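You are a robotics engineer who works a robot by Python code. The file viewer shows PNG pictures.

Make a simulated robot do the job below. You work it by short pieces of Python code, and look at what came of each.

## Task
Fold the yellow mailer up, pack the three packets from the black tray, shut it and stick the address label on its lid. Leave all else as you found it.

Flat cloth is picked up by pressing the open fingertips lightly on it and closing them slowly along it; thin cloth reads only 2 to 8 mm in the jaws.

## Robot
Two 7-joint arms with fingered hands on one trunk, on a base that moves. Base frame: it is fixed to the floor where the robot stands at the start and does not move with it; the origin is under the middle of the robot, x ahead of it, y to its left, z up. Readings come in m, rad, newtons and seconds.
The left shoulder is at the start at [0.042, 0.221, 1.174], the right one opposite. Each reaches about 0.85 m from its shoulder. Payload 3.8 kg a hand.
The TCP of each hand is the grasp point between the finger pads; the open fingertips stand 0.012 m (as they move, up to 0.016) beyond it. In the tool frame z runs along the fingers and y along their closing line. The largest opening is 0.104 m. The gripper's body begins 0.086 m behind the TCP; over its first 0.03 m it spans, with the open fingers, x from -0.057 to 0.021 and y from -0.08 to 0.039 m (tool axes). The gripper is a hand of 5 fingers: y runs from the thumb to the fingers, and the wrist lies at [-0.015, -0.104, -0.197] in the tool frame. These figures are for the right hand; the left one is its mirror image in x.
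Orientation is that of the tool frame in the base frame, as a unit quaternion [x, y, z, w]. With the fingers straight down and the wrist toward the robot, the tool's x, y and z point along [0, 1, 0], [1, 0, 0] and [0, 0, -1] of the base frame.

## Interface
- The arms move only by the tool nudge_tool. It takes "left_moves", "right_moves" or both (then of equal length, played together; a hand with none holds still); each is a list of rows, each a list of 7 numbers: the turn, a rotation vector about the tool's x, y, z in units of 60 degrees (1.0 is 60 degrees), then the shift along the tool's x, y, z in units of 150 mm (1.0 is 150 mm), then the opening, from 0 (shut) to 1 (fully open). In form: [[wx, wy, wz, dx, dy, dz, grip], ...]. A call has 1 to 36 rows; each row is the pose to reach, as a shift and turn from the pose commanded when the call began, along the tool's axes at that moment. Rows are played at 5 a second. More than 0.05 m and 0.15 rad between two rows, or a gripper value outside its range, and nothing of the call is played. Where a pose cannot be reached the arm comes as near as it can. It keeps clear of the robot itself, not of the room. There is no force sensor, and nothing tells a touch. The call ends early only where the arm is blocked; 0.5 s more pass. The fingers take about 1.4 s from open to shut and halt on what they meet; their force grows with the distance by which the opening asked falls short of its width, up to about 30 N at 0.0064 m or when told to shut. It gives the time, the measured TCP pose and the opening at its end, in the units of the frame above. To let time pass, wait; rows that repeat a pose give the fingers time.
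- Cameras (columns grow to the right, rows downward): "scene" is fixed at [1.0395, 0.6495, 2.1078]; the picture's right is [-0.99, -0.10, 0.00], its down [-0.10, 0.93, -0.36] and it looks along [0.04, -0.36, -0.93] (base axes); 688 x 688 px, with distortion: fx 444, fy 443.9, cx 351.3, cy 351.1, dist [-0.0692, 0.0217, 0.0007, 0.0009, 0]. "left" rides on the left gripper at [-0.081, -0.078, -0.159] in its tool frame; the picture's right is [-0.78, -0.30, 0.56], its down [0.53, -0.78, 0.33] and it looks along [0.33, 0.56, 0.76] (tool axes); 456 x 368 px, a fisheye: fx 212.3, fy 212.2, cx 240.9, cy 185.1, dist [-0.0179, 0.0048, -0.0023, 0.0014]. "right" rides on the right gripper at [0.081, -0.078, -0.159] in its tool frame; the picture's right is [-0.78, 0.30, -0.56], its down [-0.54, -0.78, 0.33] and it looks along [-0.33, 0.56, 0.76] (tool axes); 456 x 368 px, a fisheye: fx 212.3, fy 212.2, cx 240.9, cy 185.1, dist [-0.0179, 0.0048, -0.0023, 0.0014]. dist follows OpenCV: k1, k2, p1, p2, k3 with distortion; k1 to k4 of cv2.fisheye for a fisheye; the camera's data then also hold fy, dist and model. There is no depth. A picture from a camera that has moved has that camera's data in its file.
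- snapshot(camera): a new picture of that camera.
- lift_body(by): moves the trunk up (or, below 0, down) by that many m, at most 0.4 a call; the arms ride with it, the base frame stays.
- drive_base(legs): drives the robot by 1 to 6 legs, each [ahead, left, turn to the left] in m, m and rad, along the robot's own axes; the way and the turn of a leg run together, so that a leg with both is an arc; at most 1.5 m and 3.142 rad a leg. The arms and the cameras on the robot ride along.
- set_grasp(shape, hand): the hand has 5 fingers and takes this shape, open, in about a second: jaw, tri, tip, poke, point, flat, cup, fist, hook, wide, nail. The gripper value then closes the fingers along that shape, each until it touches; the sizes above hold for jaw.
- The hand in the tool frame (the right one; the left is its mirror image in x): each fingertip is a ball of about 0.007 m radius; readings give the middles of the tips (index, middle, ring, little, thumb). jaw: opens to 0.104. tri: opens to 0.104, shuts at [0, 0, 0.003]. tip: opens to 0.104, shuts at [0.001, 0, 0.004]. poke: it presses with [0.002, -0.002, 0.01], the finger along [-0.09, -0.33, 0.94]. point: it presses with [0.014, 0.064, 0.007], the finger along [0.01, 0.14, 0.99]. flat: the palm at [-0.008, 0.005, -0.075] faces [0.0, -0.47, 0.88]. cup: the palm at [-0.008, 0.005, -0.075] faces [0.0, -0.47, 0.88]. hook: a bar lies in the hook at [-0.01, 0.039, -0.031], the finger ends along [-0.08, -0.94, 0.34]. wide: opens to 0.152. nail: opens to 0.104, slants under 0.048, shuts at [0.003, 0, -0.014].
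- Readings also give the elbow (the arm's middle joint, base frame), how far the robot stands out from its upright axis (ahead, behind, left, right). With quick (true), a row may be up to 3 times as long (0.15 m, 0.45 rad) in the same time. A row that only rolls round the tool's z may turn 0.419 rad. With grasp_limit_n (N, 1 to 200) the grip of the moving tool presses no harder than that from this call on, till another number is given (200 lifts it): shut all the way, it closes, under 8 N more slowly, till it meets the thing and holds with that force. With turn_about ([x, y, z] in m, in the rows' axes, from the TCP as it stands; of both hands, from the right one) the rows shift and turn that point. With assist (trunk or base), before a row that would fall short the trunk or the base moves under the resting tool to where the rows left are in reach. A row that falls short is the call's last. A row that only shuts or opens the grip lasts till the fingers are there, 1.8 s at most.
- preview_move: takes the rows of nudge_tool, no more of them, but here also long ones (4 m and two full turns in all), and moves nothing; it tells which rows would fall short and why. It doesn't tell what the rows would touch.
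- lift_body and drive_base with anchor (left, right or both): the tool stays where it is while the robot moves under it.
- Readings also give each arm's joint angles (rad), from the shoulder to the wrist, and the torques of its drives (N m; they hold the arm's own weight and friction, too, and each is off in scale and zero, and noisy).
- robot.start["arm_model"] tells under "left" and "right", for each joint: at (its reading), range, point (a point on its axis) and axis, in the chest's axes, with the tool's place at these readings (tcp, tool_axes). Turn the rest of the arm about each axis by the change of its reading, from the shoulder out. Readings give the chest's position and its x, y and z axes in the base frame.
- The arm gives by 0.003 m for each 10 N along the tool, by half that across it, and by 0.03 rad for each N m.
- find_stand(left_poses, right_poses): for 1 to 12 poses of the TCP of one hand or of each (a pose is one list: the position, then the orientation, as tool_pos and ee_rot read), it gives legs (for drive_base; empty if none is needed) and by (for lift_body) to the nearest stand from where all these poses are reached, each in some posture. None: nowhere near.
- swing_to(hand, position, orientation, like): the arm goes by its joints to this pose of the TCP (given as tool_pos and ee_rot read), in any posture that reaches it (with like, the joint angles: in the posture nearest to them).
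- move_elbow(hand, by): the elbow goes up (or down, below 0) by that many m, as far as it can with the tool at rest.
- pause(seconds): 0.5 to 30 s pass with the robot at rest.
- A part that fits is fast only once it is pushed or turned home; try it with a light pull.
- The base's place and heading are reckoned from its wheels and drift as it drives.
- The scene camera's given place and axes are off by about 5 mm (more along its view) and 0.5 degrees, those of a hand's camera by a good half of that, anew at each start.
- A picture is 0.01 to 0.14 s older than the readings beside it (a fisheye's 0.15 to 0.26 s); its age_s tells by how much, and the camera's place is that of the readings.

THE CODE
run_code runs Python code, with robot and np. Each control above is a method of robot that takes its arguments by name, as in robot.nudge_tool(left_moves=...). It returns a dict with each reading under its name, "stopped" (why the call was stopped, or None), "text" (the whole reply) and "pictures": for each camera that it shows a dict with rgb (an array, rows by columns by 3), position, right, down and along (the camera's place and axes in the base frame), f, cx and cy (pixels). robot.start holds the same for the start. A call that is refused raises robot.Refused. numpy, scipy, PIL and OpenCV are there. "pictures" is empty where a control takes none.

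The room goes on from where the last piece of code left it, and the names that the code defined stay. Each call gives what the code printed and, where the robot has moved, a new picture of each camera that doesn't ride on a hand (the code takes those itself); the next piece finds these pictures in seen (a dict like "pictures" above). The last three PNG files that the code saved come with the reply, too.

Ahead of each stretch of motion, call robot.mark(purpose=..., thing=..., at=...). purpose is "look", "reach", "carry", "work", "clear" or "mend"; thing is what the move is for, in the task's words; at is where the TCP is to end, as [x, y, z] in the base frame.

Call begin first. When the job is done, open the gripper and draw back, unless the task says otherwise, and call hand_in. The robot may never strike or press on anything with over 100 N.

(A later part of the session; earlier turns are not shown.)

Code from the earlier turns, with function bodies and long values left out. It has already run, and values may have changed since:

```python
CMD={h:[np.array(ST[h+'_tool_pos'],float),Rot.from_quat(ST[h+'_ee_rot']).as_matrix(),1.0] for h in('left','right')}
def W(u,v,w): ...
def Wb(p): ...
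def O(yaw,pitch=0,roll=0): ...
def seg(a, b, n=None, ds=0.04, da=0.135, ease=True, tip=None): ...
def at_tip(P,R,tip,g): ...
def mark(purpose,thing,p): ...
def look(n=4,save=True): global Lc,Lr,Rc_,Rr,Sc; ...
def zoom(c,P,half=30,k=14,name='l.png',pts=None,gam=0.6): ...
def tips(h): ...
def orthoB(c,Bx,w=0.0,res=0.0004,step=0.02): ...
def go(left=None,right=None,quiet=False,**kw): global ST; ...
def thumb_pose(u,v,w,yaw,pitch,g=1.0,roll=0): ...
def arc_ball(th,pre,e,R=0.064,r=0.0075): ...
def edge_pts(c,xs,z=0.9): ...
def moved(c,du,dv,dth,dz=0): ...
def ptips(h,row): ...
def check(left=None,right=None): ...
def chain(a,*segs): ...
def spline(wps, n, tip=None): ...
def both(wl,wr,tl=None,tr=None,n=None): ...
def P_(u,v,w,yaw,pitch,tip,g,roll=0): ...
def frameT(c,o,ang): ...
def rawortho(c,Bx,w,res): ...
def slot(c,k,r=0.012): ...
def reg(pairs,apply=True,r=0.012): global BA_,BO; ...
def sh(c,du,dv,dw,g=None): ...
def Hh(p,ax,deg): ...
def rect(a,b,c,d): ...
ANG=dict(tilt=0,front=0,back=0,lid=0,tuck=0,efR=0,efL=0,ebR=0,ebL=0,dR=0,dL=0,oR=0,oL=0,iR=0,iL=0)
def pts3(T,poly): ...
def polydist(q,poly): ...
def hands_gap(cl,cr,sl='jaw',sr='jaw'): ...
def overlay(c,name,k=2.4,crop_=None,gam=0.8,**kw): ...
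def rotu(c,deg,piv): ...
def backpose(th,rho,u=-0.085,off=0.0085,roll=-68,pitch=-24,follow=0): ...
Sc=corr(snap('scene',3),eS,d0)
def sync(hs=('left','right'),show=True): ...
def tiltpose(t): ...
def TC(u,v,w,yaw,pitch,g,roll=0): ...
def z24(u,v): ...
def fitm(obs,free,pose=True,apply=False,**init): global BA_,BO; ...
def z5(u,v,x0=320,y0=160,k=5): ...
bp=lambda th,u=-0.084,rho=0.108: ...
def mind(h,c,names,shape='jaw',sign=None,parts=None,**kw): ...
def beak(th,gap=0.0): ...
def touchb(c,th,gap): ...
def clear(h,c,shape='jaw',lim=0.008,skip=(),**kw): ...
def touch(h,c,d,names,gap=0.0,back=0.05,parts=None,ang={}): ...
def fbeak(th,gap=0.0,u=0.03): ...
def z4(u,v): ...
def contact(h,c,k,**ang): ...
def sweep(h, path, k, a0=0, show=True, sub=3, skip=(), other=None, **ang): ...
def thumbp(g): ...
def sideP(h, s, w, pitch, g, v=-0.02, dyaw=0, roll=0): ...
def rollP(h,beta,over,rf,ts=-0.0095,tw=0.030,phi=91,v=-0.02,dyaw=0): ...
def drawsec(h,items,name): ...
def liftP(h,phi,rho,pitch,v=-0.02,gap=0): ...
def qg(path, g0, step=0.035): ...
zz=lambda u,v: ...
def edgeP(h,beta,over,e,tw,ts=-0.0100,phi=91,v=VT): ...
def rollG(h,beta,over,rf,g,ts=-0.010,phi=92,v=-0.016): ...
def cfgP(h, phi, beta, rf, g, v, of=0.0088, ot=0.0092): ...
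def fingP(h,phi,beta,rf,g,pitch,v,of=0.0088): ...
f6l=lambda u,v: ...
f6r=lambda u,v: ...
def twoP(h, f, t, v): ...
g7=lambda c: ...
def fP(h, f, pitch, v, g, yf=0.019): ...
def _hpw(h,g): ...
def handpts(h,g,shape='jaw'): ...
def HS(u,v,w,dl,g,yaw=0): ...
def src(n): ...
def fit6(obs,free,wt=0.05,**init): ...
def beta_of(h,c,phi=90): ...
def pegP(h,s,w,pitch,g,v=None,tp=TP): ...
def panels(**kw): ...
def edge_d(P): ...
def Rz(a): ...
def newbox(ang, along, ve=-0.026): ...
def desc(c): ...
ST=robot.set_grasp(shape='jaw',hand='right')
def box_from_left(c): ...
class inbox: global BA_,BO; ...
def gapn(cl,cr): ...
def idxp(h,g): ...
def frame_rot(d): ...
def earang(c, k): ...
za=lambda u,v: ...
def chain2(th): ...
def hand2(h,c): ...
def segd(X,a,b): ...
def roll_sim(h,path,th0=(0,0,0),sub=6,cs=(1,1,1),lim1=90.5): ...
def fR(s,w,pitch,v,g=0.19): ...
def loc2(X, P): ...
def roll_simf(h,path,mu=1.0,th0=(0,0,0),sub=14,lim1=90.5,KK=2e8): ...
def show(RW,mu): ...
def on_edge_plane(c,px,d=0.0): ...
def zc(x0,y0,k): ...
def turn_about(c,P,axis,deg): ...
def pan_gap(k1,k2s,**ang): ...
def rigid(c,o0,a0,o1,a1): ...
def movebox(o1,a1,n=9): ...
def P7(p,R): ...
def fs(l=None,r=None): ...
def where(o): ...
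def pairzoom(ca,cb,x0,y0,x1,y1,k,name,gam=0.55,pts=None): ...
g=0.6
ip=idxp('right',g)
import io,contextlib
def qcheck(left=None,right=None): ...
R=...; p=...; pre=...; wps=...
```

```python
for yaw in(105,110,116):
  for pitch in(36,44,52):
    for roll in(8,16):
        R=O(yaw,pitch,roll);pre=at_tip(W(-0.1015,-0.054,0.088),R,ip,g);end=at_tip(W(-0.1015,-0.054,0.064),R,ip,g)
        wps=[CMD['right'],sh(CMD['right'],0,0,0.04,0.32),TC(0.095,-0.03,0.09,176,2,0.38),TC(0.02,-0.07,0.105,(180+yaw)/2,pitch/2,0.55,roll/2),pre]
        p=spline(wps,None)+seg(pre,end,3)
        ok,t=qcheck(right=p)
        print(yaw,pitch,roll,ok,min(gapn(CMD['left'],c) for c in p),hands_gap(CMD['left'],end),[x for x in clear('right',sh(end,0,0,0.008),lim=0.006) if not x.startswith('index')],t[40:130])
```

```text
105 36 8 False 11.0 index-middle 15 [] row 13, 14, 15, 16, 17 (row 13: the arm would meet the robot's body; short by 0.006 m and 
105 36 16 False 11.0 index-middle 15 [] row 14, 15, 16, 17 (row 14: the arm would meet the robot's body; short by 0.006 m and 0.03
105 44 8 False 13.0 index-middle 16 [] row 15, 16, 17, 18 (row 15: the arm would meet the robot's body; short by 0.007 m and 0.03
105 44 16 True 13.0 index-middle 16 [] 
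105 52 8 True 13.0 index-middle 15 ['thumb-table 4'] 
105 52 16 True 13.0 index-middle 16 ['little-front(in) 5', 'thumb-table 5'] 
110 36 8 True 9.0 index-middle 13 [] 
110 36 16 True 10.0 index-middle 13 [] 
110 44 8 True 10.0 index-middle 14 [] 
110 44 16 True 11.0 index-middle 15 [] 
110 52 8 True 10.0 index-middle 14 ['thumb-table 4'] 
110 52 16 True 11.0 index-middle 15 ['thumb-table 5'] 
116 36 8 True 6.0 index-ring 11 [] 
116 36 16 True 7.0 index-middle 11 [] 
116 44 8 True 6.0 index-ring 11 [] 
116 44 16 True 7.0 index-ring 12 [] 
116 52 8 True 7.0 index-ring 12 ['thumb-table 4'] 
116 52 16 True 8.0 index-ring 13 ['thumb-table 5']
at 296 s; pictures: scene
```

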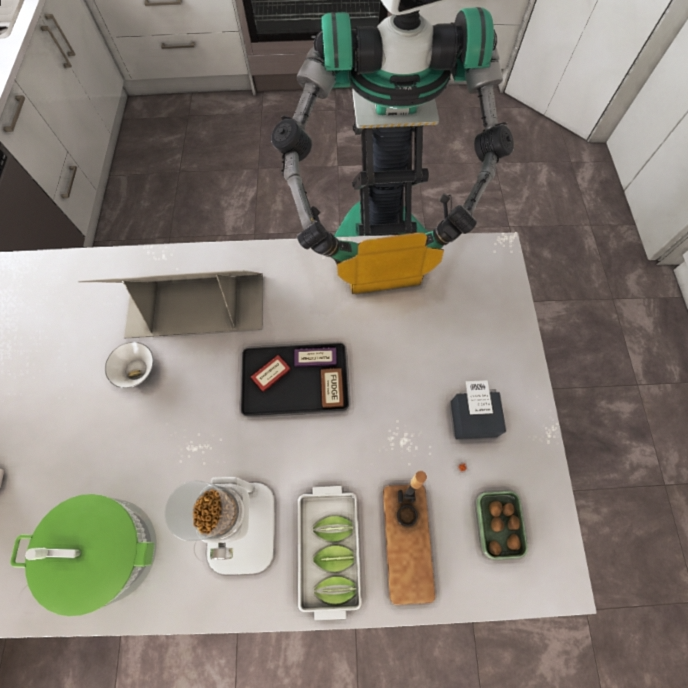

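```python
yaw,pitch,roll=110,44,13
R=O(yaw,pitch,roll);pre=at_tip(W(-0.1015,-0.053,0.086),R,ip,g);end=at_tip(W(-0.1015,-0.053,0.064),R,ip,g)
wps=[CMD['right'],sh(CMD['right'],0,0,0.04,0.32),TC(0.095,-0.03,0.09,176,2,0.38),TC(0.02,-0.07,0.105,(180+yaw)/2,pitch/2,0.55,roll/2),pre]
p=spline(wps,None)
camL=CMD['left'][0]+CMD['left'][1]@np.array([-0.081,-0.078,-0.159])
print(np.unique(handpts('right',g)[0]))
print([round(float(np.linalg.norm(c[0]+c[1]@np.array([0.081,-0.078,-0.159])-camL)),3) for c in p])
print([hands_gap(CMD['left'],c) for c in p]); print([clear('right',c,lim=0.006) for c in p])
if check(right=p+seg(pre,end,3)) and min(np.linalg.norm(c[0]+c[1]@np.array([0.081,-0.078,-0.159])-camL) for c in p)>0.09:
    mark('reach','yellow mailer',pre[0]); go(right=p); look(6)
    print(np.round(Wb(tips('right')),4).tolist())
```

```text
['cam' 'cuff' 'index' 'little' 'middle' 'palm' 'ring' 'thumb']
[0.366, 0.367, 0.357, 0.346, 0.333, 0.32, 0.306, 0.29, 0.271, 0.252, 0.233, 0.215, 0.2, 0.195]
['middle-middle 112', 'middle-middle 107', 'middle-middle 100', 'middle-middle 92', 'middle-middle 82', 'middle-middle 75', 'index-index 64', 'index-index 53', 'index-index 43', 'index-index 32', 'index-middle 21', 'index-middle 13', 'index-ring 11', 'index-ring 10']
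[[], [], [], [], [], [], [], [], [], [], [], [], [], []]
t 300.1
left box [-0.1058 -0.007   0.0172] err [-0.0003  0.001   0.0037] rot [ 0.0056 -0.0007 -0.0043] w 0.0121 q [1.018, 0.223, -0.855, 1.044, 1.306, -1.285, -0.97] tq [12.15, -0.13, 2.98, 3.66, -0.02, 0.1, 0.08]
right box [-0.0914 -0.0789  0.0602] err [-0.0002  0.0018 -0.0007] rot [ 0.0019 -0.0036  0.0001] w 0.062 q [-0.124, 0.042, -0.276, 2.046, -2.707, 0.494, 2.941] tq [6.24, -2.45, 0.31, 7.51, 0.13, -1.0, -0.07]
[[-0.1021, -0.0508, 0.0854], [-0.0864, -0.0451, 0.0811], [-0.0697, -0.0411, 0.0808], [-0.0524, -0.0417, 0.087], [-0.0898, -0.1057, 0.0319]]
at 300 s; pictures: scene, l.png, r.png, a.png
```

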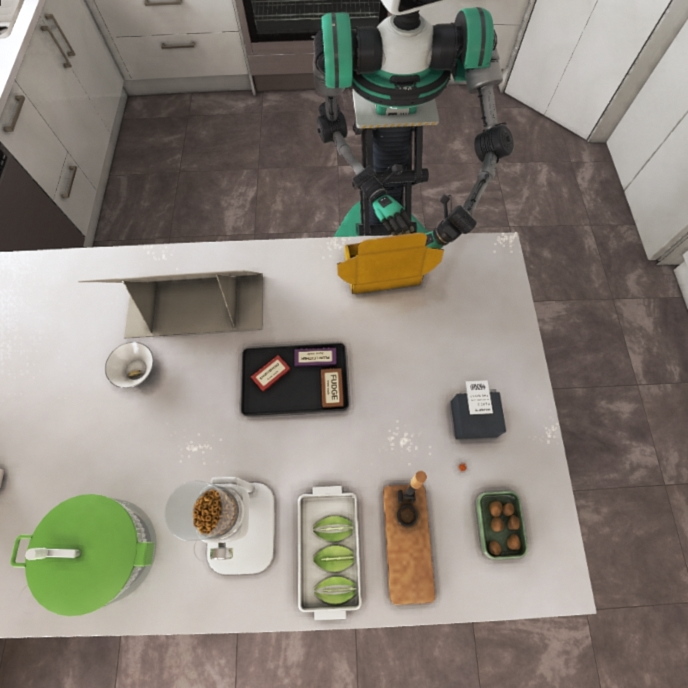

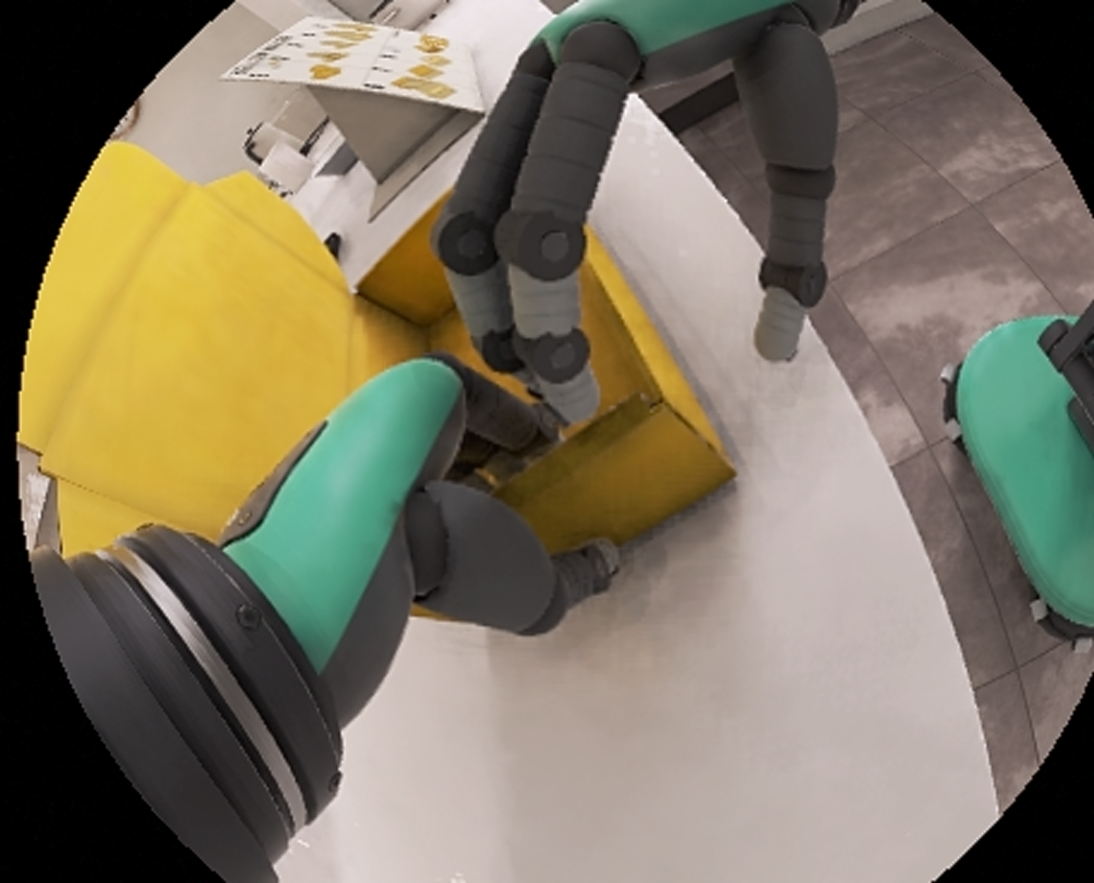

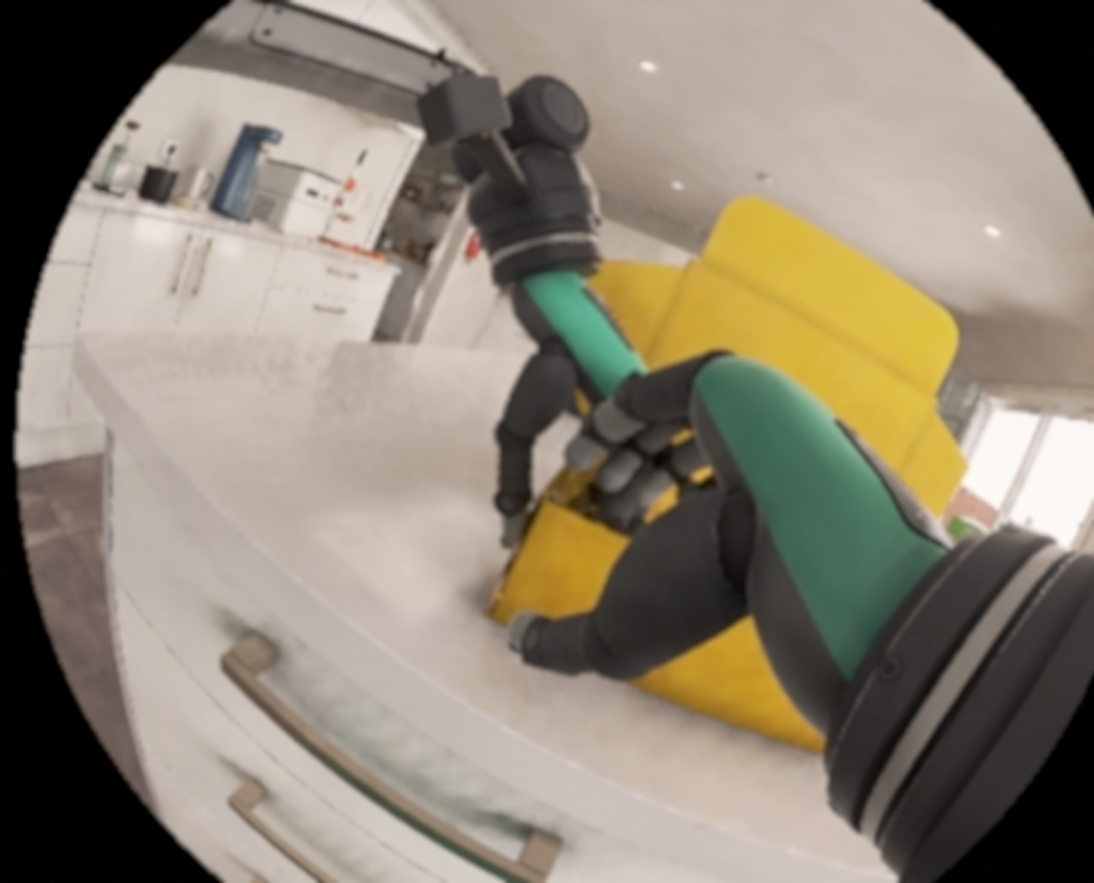

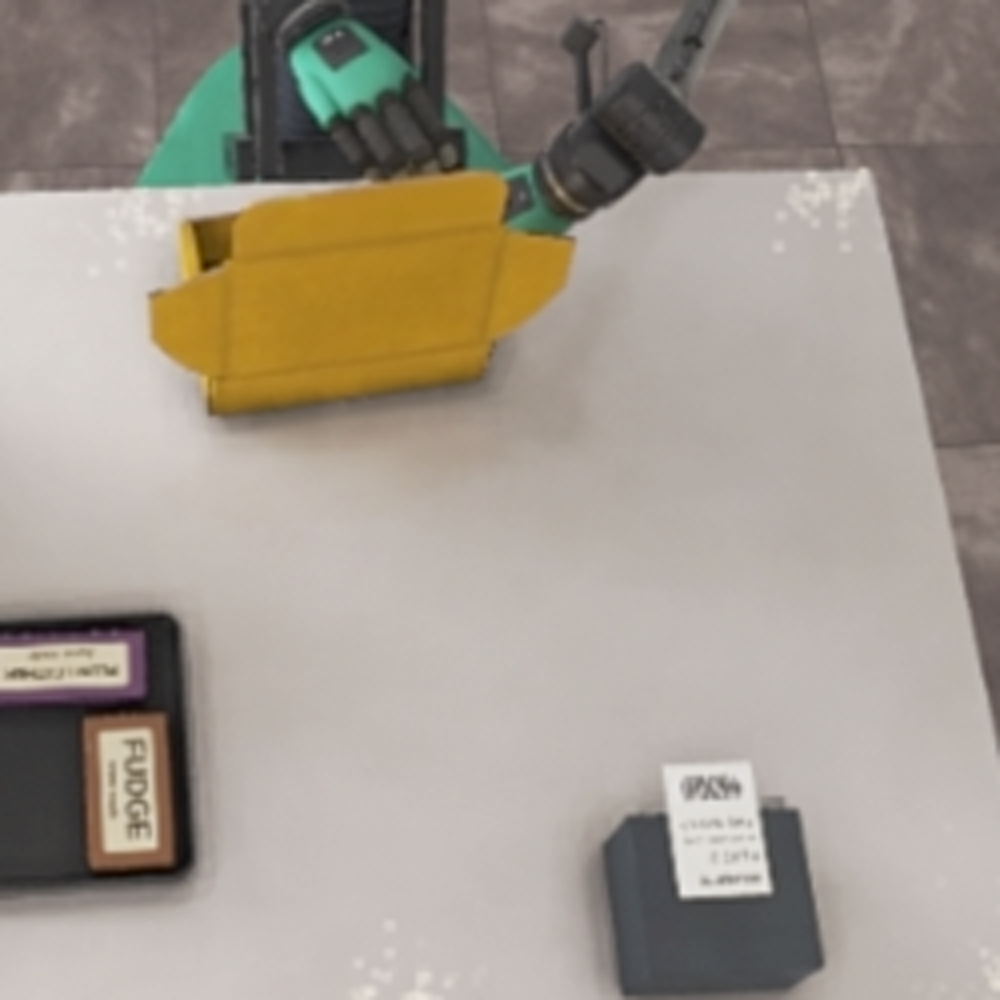

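```python
tp=tips('right')[0]
line=np.array([tp-[0,0,d] for d in np.arange(0,0.021,0.005)])
zl=zoom(Lc,W(-0.103,-0.055,0.072),32,14,'l.png',pts=line)
zr=zoom(Rc_,W(-0.103,-0.055,0.072),32,14,'r.png',pts=line)
```

```text
l.png origin 220 136 k 14
r.png origin 202 167 k 14
at 300 s; pictures: l.png, r.png
```

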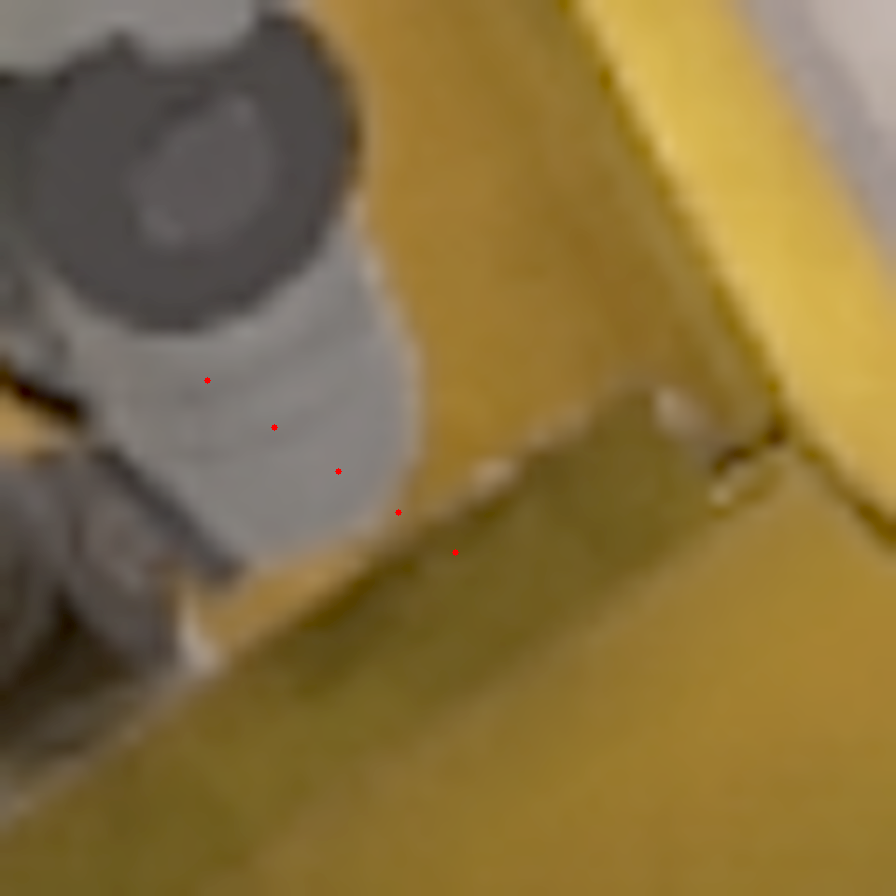

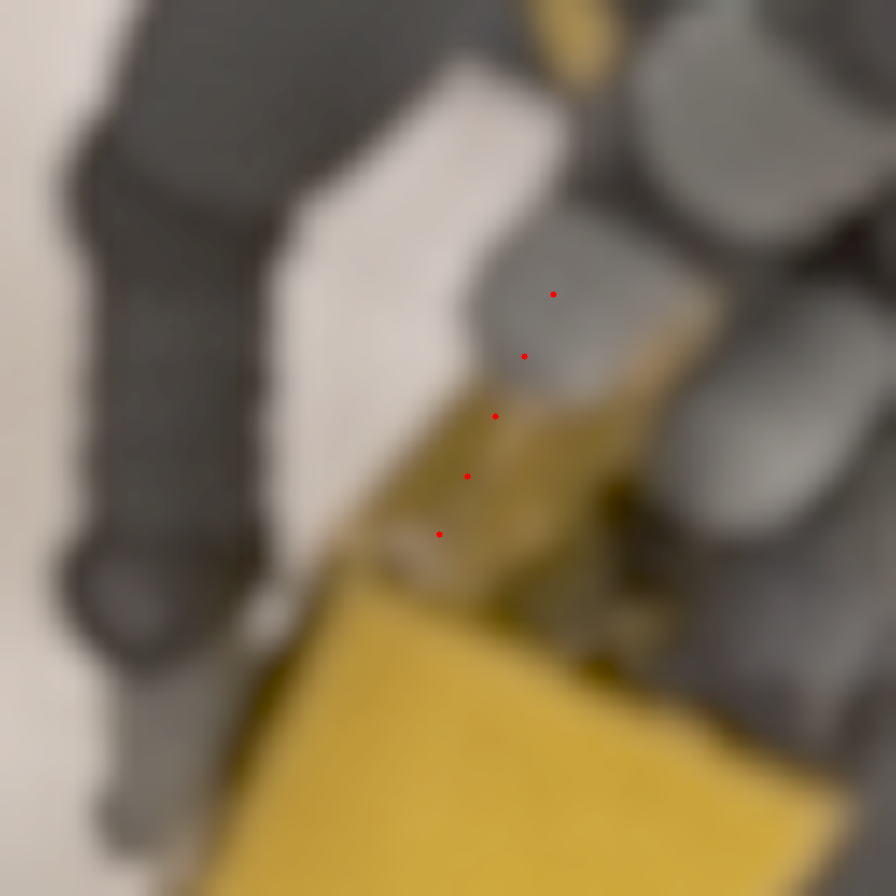

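```python
L0=Lc
c0=CMD['right']
p=[sh(c0,0.0003,0,-d) for d in(0.006,0.011,0.015,0.019,0.022,0.022)]
mark('work','yellow mailer',p[-1][0]); go(right=p); look(6)
print(np.round(Wb(tips('right')),4).tolist()); print(np.round(Wb(tips('left')),4).tolist())
pairzoom(L0,Lc,220,136,290,206,10,'a.png')
print(ST['text'])
```

```text
t 301.8
left box [-0.1063 -0.0072  0.0171] err [-0.0008  0.0008  0.0036] rot [ 0.0088  0.0017 -0.0031] w 0.0121 q [1.018, 0.223, -0.853, 1.044, 1.304, -1.286, -0.969] tq [12.72, -0.94, 3.63, 3.58, 0.35, 0.08, 0.04]
right box [-0.0908 -0.0805  0.0439] err [0.0001 0.0002 0.005 ] rot [ 0.0166  0.0041 -0.0031] w 0.0635 q [-0.154, -0.003, -0.244, 2.005, -2.585, 0.454, 2.773] tq [2.74, -0.78, -1.18, 3.6, -0.14, 0.6, -0.25]
[[-0.1017, -0.0502, 0.0715], [-0.0855, -0.047, 0.0653], [-0.0688, -0.043, 0.0649], [-0.0515, -0.0438, 0.0709], [-0.0895, -0.1069, 0.0152]]
[[-0.0959, -0.0132, 0.0139], [-0.095, 0.004, 0.0142], [-0.0948, 0.0197, 0.0188], [-0.095, 0.0346, 0.0291], [-0.1157, -0.0071, 0.015]]
t: 301.8
left_tool_pos: [0.9187, -0.1457, 0.9171]
left_ee_rot: [0.609, 0.794, 0.002, -0.004]
left_gripper_width: 0.0121
left_shape: jaw
left_fingertips: [[-0.006, 0.0104, 0.0031], [0.0112, 0.0112, 0.003], [0.0269, 0.0114, -0.0015], [0.0419, 0.0111, -0.0117], [0.0001, -0.0094, 0.0021]]
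left_joint angles: [1.018, 0.223, -0.853, 1.044, 1.304, -1.286, -0.969]
left_joint torques: [12.72, -0.94, 3.63, 3.58, 0.35, 0.08, 0.04]
left_elbow: [0.708, -0.4706, 1.1001]
right_tool_pos: [0.9528, -0.2124, 0.9439]
right_ee_rot: [-0.237, 0.888, 0.331, -0.214]
right_gripper_width: 0.0635
right_shape: jaw
right_fingertips: [[0.006, 0.0418, 0.0037], [-0.0113, 0.0383, 0.0036], [-0.028, 0.0393, -0.0002], [-0.0423, 0.0413, -0.0116], [0.0012, -0.0389, 0.0032]]
right_joint angles: [-0.154, -0.003, -0.244, 2.005, -2.585, 0.454, 2.773]
right_joint torques: [2.74, -0.78, -1.18, 3.6, -0.14, 0.6, -0.25]
right_elbow: [1.2241, -0.6679, 0.9549]
right joints allow a turn about the tool's z of: [0.0, -5.411]
trunk travel left (down, up): [-0.321, 0.135]
robot x, y, heading: [1.0136, -0.6956, 1.738]
stands out: [0.623, 0.37, 0.344, 0.326]
chest position: [1.0181, -0.7136, 1.2489]
chest axes: [[-0.1642, 0.9852, -0.0486], [-0.9864, -0.1644, 0.0001], [-0.0079, 0.048, 0.9988]]
at 302 s; pictures: scene, l.png, r.png, a.png
```

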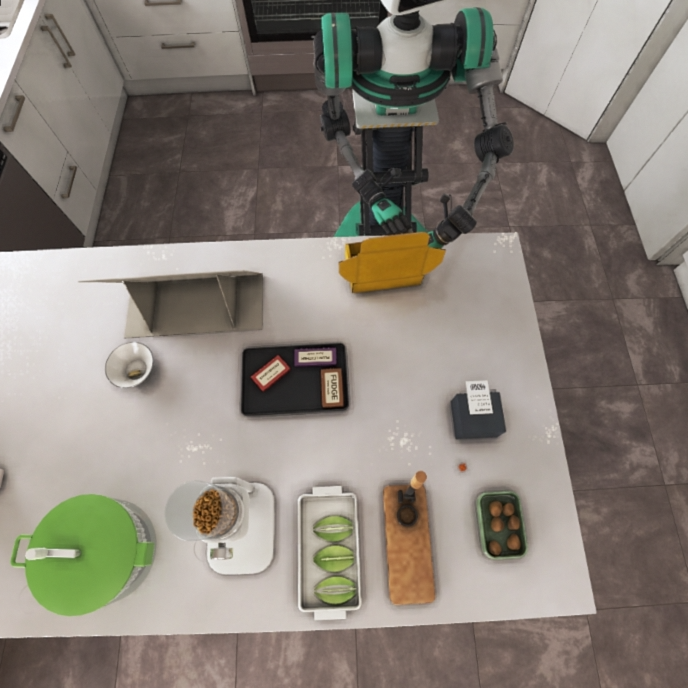

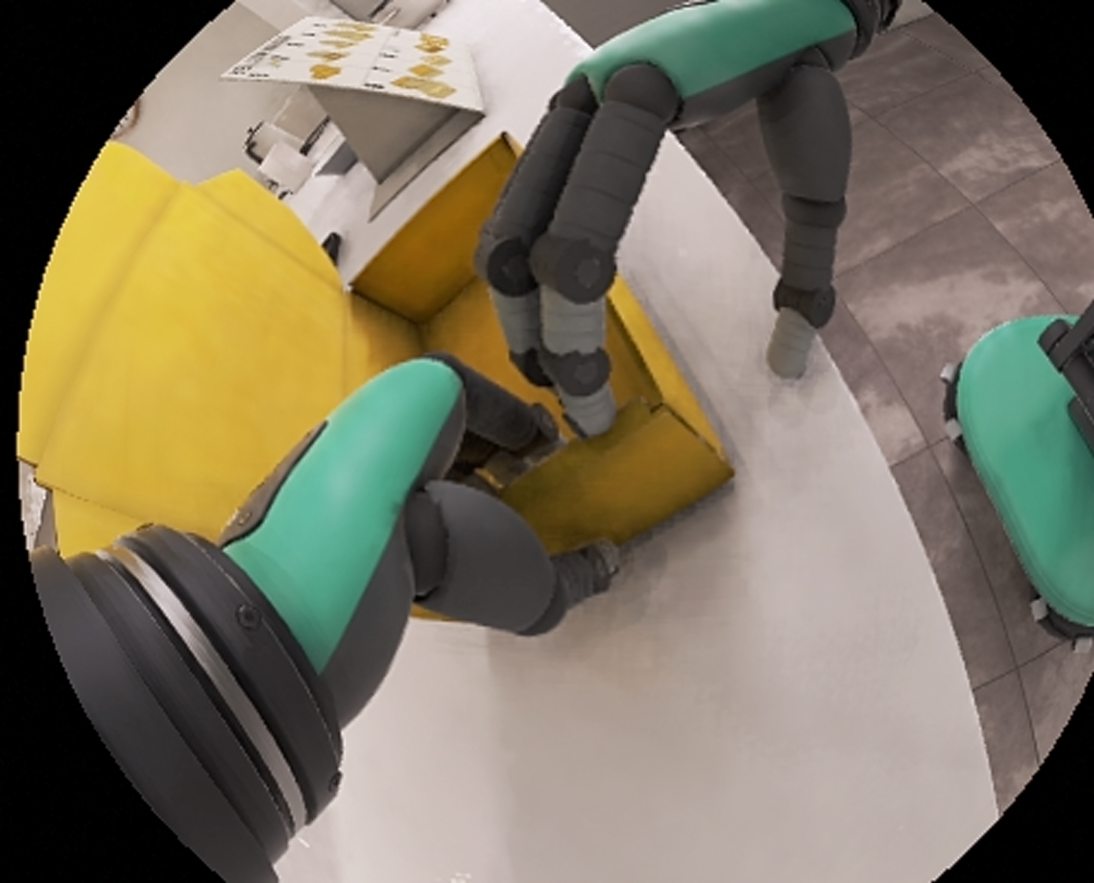

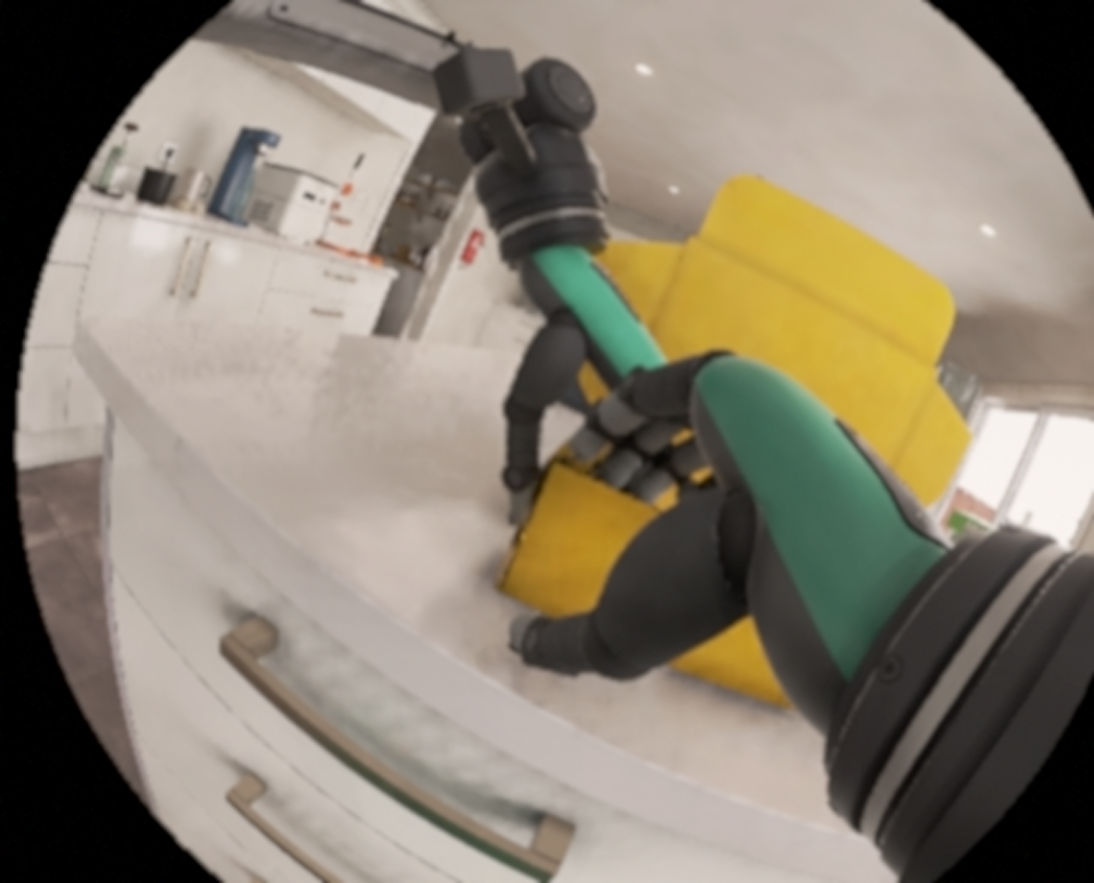

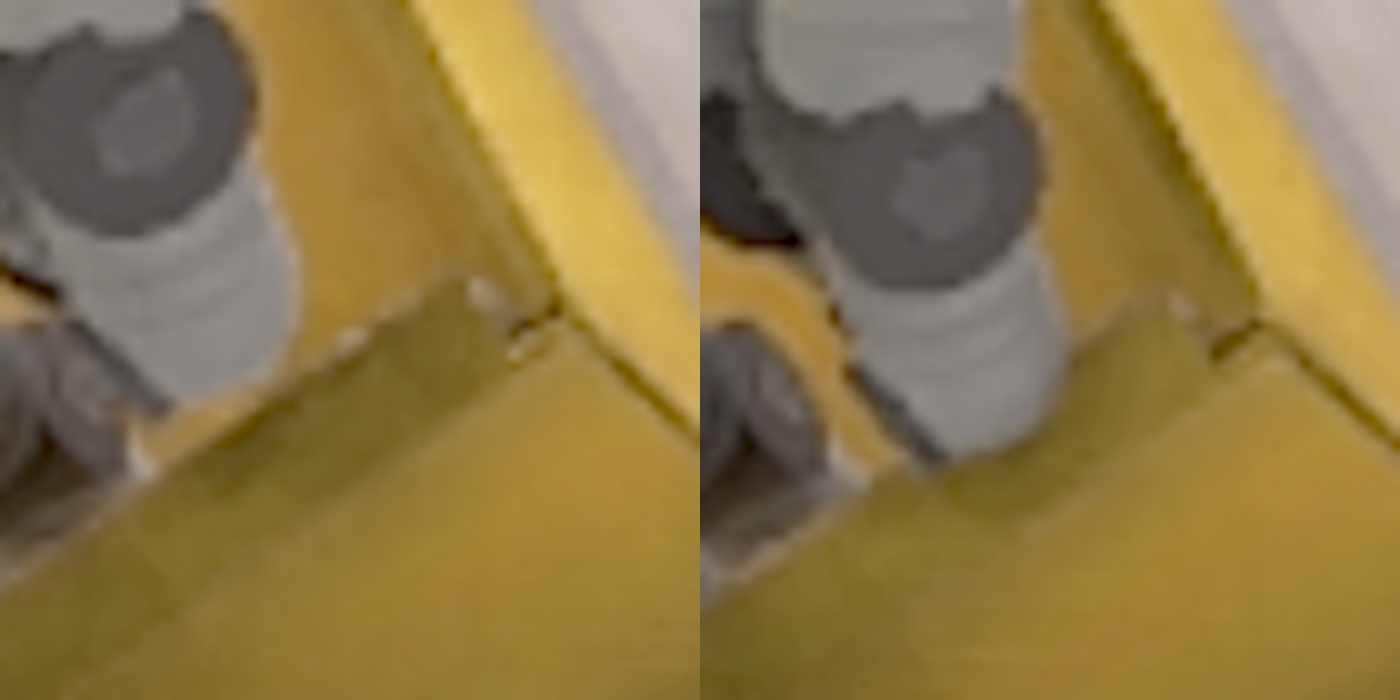

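```python
L0=Lc
cl=CMD['left'];cr=CMD['right']
pl=[sh(cl,0,0,0.001,0.1),sh(cl,0,0.0005,0.003,0.2),sh(cl,0,0.0008,0.0045,0.3)]+[sh(cl,0,0.0008,0.0045,0.3)]*4
pr=[cr,cr,cr,sh(cr,0,0,0.004),sh(cr,0,0,0.010),sh(cr,0,-0.002,0.018),sh(cr,0,-0.004,0.024)]
print(hands_gap(pl[-1],pr[0]),hands_gap(pl[-1],pr[-1]))
if min(gapn(a,b) for a,b in zip(pl,pr))>3:
    mark('work','yellow mailer',pl[-1][0]); go(left=pl,right=pr); look(6)
    print(np.round(Wb(tips('left')),4).tolist())
    pairzoom(L0,Lc,220,136,290,206,10,'a.png')
```

```text
index-ring 13 index-ring 14
t 304.4
left box [-0.105  -0.0067  0.0186] err [0.0005 0.0005 0.0006] rot [0.0044 0.0008 0.0001] w 0.0315 q [1.021, 0.223, -0.853, 1.045, 1.304, -1.292, -0.963] tq [15.98, 0.26, 5.63, 5.06, 0.7, 0.4, 0.03]
right box [-0.092  -0.0838  0.063 ] err [-0.001   0.0009  0.0001] rot [ 0.0001 -0.0017  0.0012] w 0.0627 q [-0.154, -0.012, -0.25, 2.075, -2.674, 0.529, 2.857] tq [6.16, -2.13, -0.47, 7.29, 0.29, -0.98, -0.08]
[[-0.0816, -0.0125, 0.0148], [-0.0834, 0.0037, 0.0146], [-0.082, 0.0201, 0.018], [-0.08, 0.0353, 0.0305], [-0.1303, -0.0072, 0.0152]]
at 304 s; pictures: scene, l.png, r.png, a.png
```

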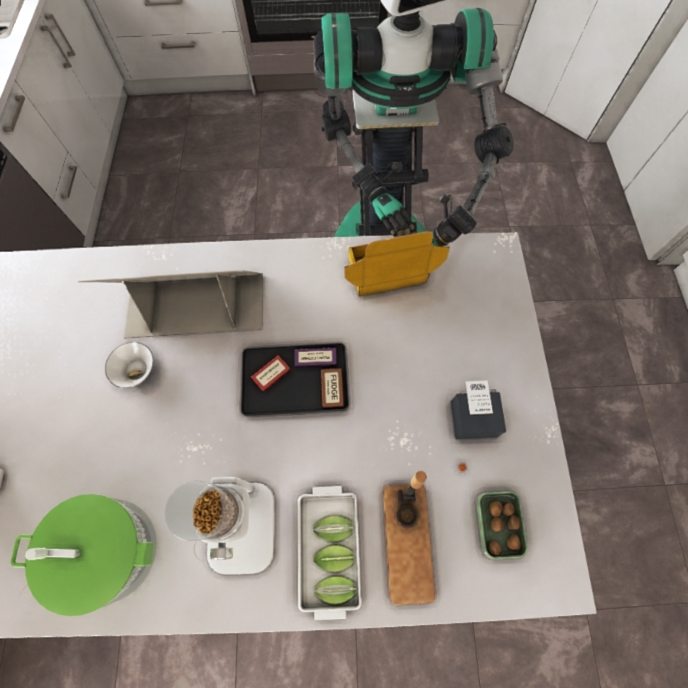

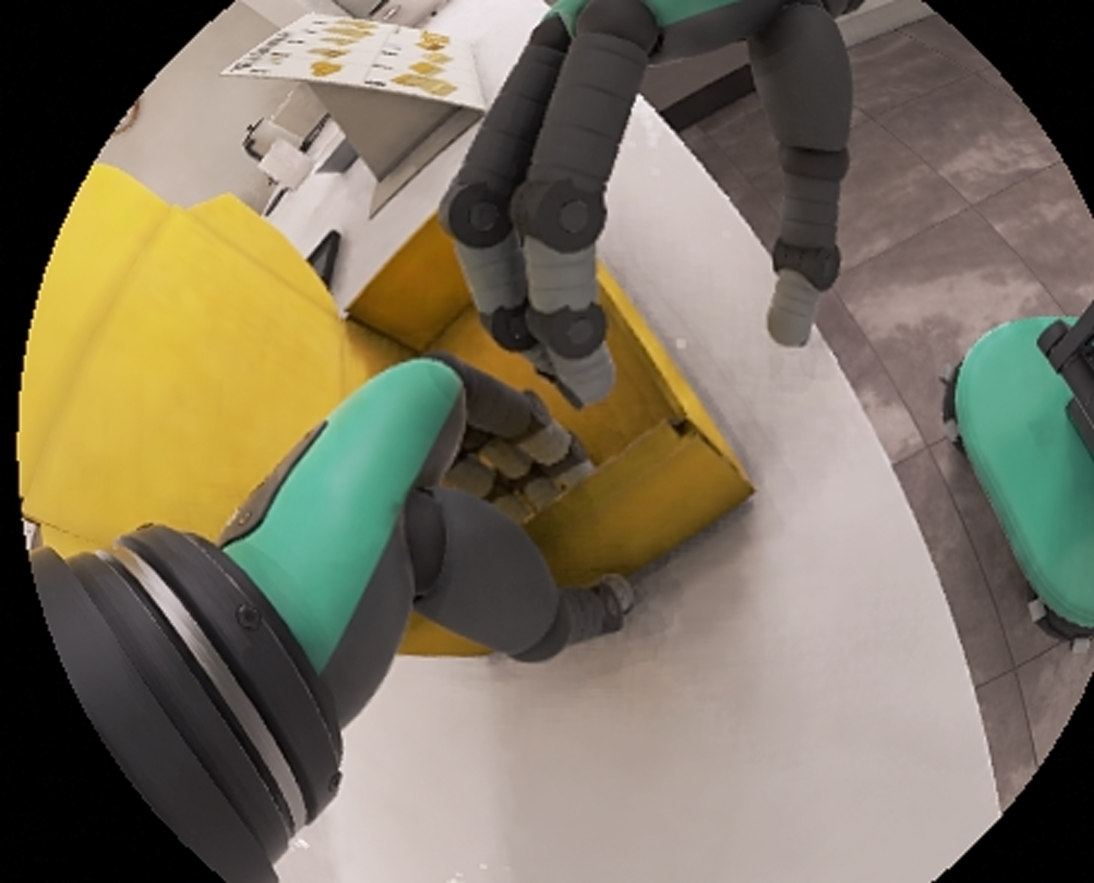

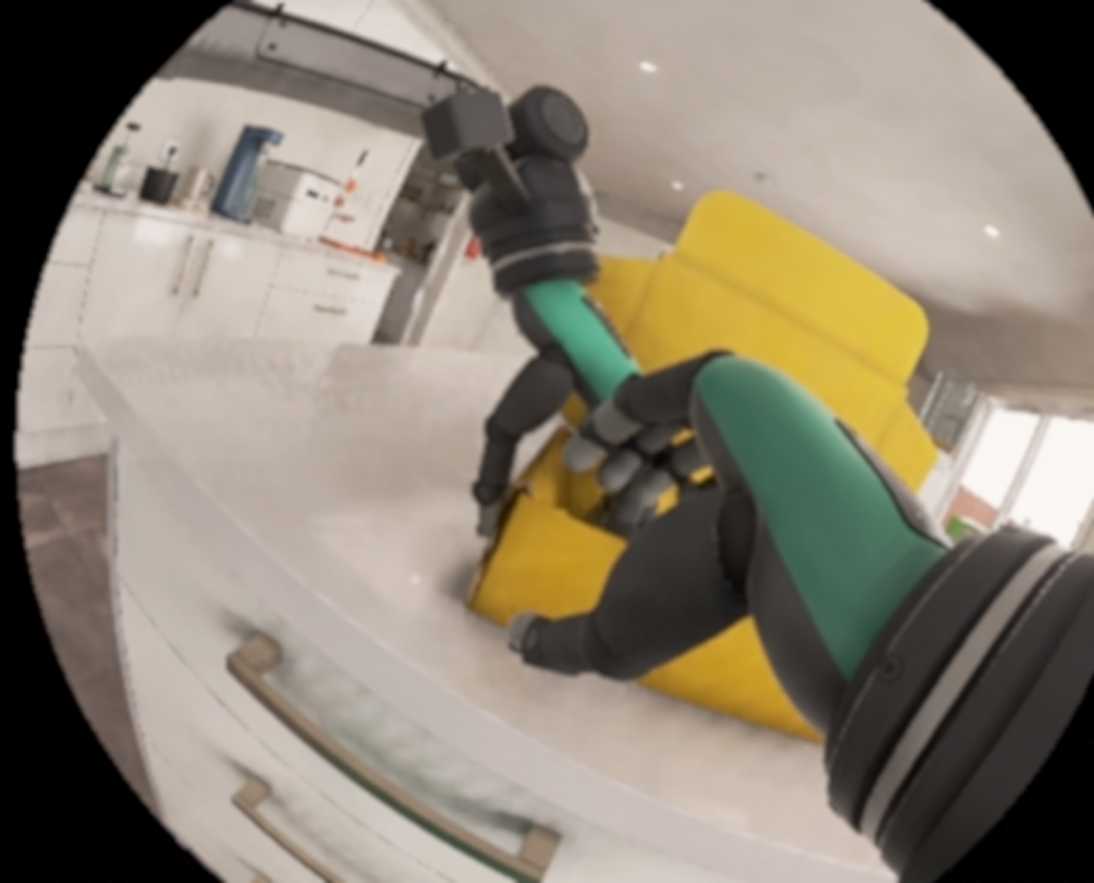

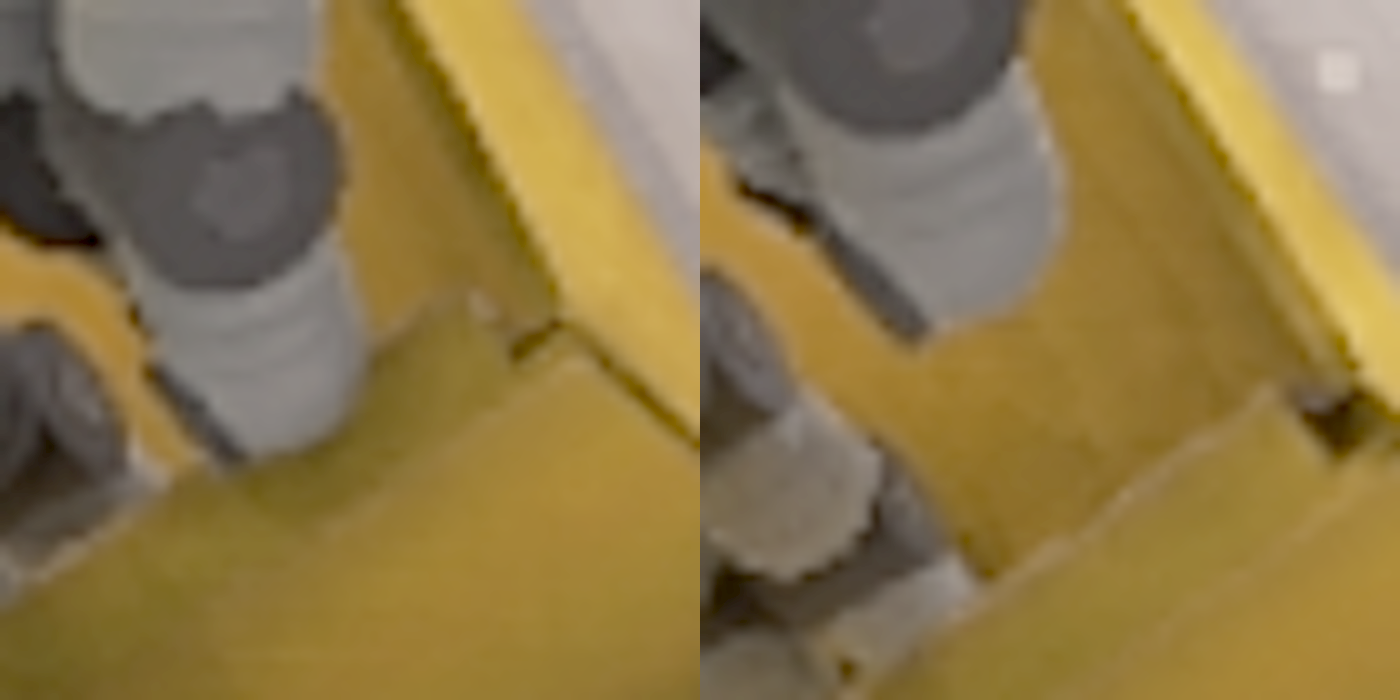

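```python
zr=zoom(Rc_,W(-0.11,-0.055,0.05),45,10,'r.png')
zl=zoom(Lc,W(-0.11,-0.04,0.055),55,8,'l.png')
overlay(Sc,'a.png',5,(300,180,500,340))
```

```text
r.png origin 173 169 k 10
l.png origin 197 143 k 8
at 304 s; pictures: r.png, l.png, a.png
```

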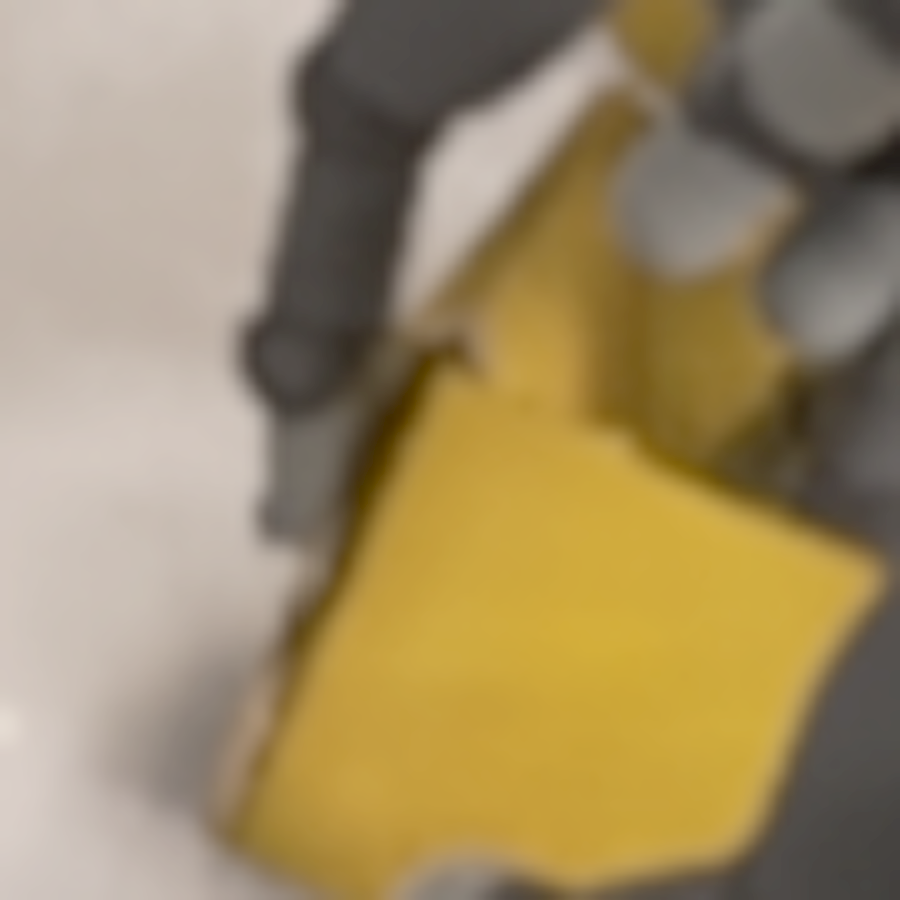

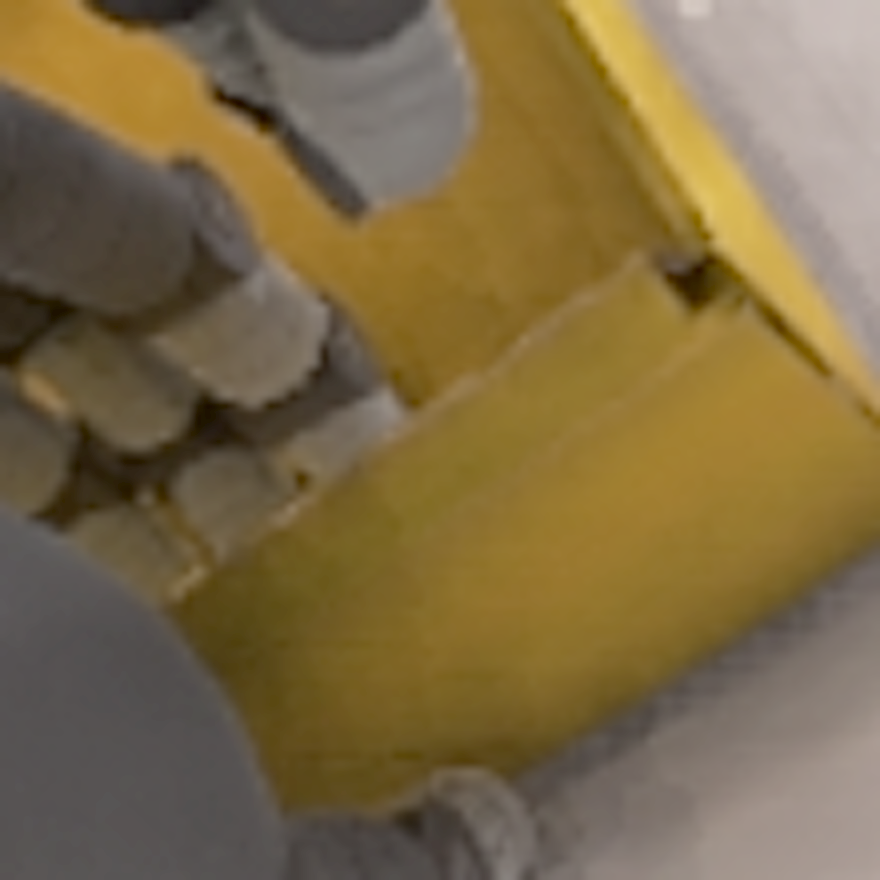

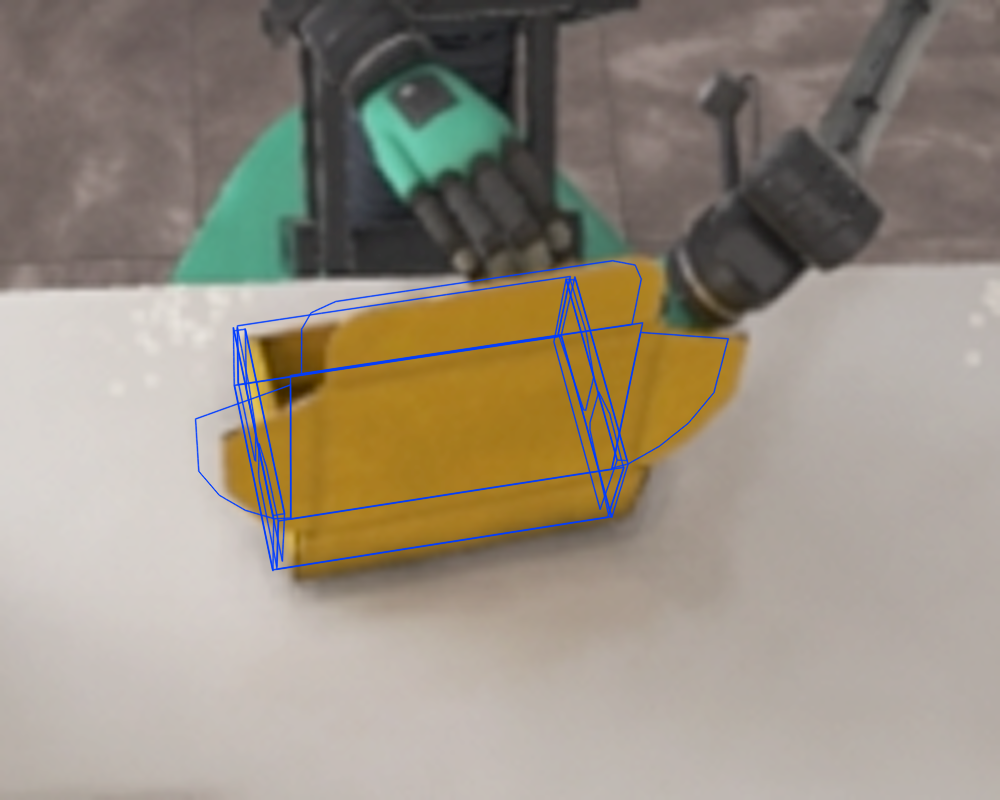

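```python
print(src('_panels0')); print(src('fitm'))
overlay(Lc,'l.png',2.4,iL=150); overlay(Rc_,'r.png',2.4,iL=150)
```

```text
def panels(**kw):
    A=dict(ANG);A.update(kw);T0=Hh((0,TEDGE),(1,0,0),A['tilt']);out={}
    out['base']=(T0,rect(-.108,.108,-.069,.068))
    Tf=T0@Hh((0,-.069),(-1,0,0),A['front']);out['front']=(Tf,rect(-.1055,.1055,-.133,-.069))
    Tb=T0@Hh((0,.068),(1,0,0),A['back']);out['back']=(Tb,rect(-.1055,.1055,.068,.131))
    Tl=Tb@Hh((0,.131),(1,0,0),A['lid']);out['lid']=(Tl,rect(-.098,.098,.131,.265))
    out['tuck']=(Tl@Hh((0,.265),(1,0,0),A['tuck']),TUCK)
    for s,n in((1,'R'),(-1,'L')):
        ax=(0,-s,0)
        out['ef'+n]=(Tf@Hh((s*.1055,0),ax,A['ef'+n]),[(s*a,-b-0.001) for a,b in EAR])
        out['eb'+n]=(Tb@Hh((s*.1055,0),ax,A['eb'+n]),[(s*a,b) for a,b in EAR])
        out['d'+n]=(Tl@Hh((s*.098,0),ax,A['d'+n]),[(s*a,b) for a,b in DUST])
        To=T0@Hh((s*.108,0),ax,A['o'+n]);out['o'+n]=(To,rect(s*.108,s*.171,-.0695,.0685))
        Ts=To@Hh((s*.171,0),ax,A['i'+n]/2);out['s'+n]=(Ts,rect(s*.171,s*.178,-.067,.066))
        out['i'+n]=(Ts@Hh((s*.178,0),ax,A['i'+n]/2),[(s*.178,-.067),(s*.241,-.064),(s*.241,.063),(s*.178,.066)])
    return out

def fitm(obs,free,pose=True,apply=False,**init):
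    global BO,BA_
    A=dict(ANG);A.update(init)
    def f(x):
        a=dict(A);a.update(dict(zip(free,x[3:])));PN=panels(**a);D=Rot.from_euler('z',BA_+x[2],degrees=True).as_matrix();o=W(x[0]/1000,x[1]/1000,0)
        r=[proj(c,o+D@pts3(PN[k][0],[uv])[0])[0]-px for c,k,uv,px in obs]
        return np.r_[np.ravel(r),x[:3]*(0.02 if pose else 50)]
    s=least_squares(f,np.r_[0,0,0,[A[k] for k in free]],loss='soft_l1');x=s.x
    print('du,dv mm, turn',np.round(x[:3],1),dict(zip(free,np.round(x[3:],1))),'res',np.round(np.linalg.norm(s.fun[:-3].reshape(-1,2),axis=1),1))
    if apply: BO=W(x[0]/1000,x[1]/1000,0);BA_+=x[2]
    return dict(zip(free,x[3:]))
at 304 s; pictures: l.png, r.png
```

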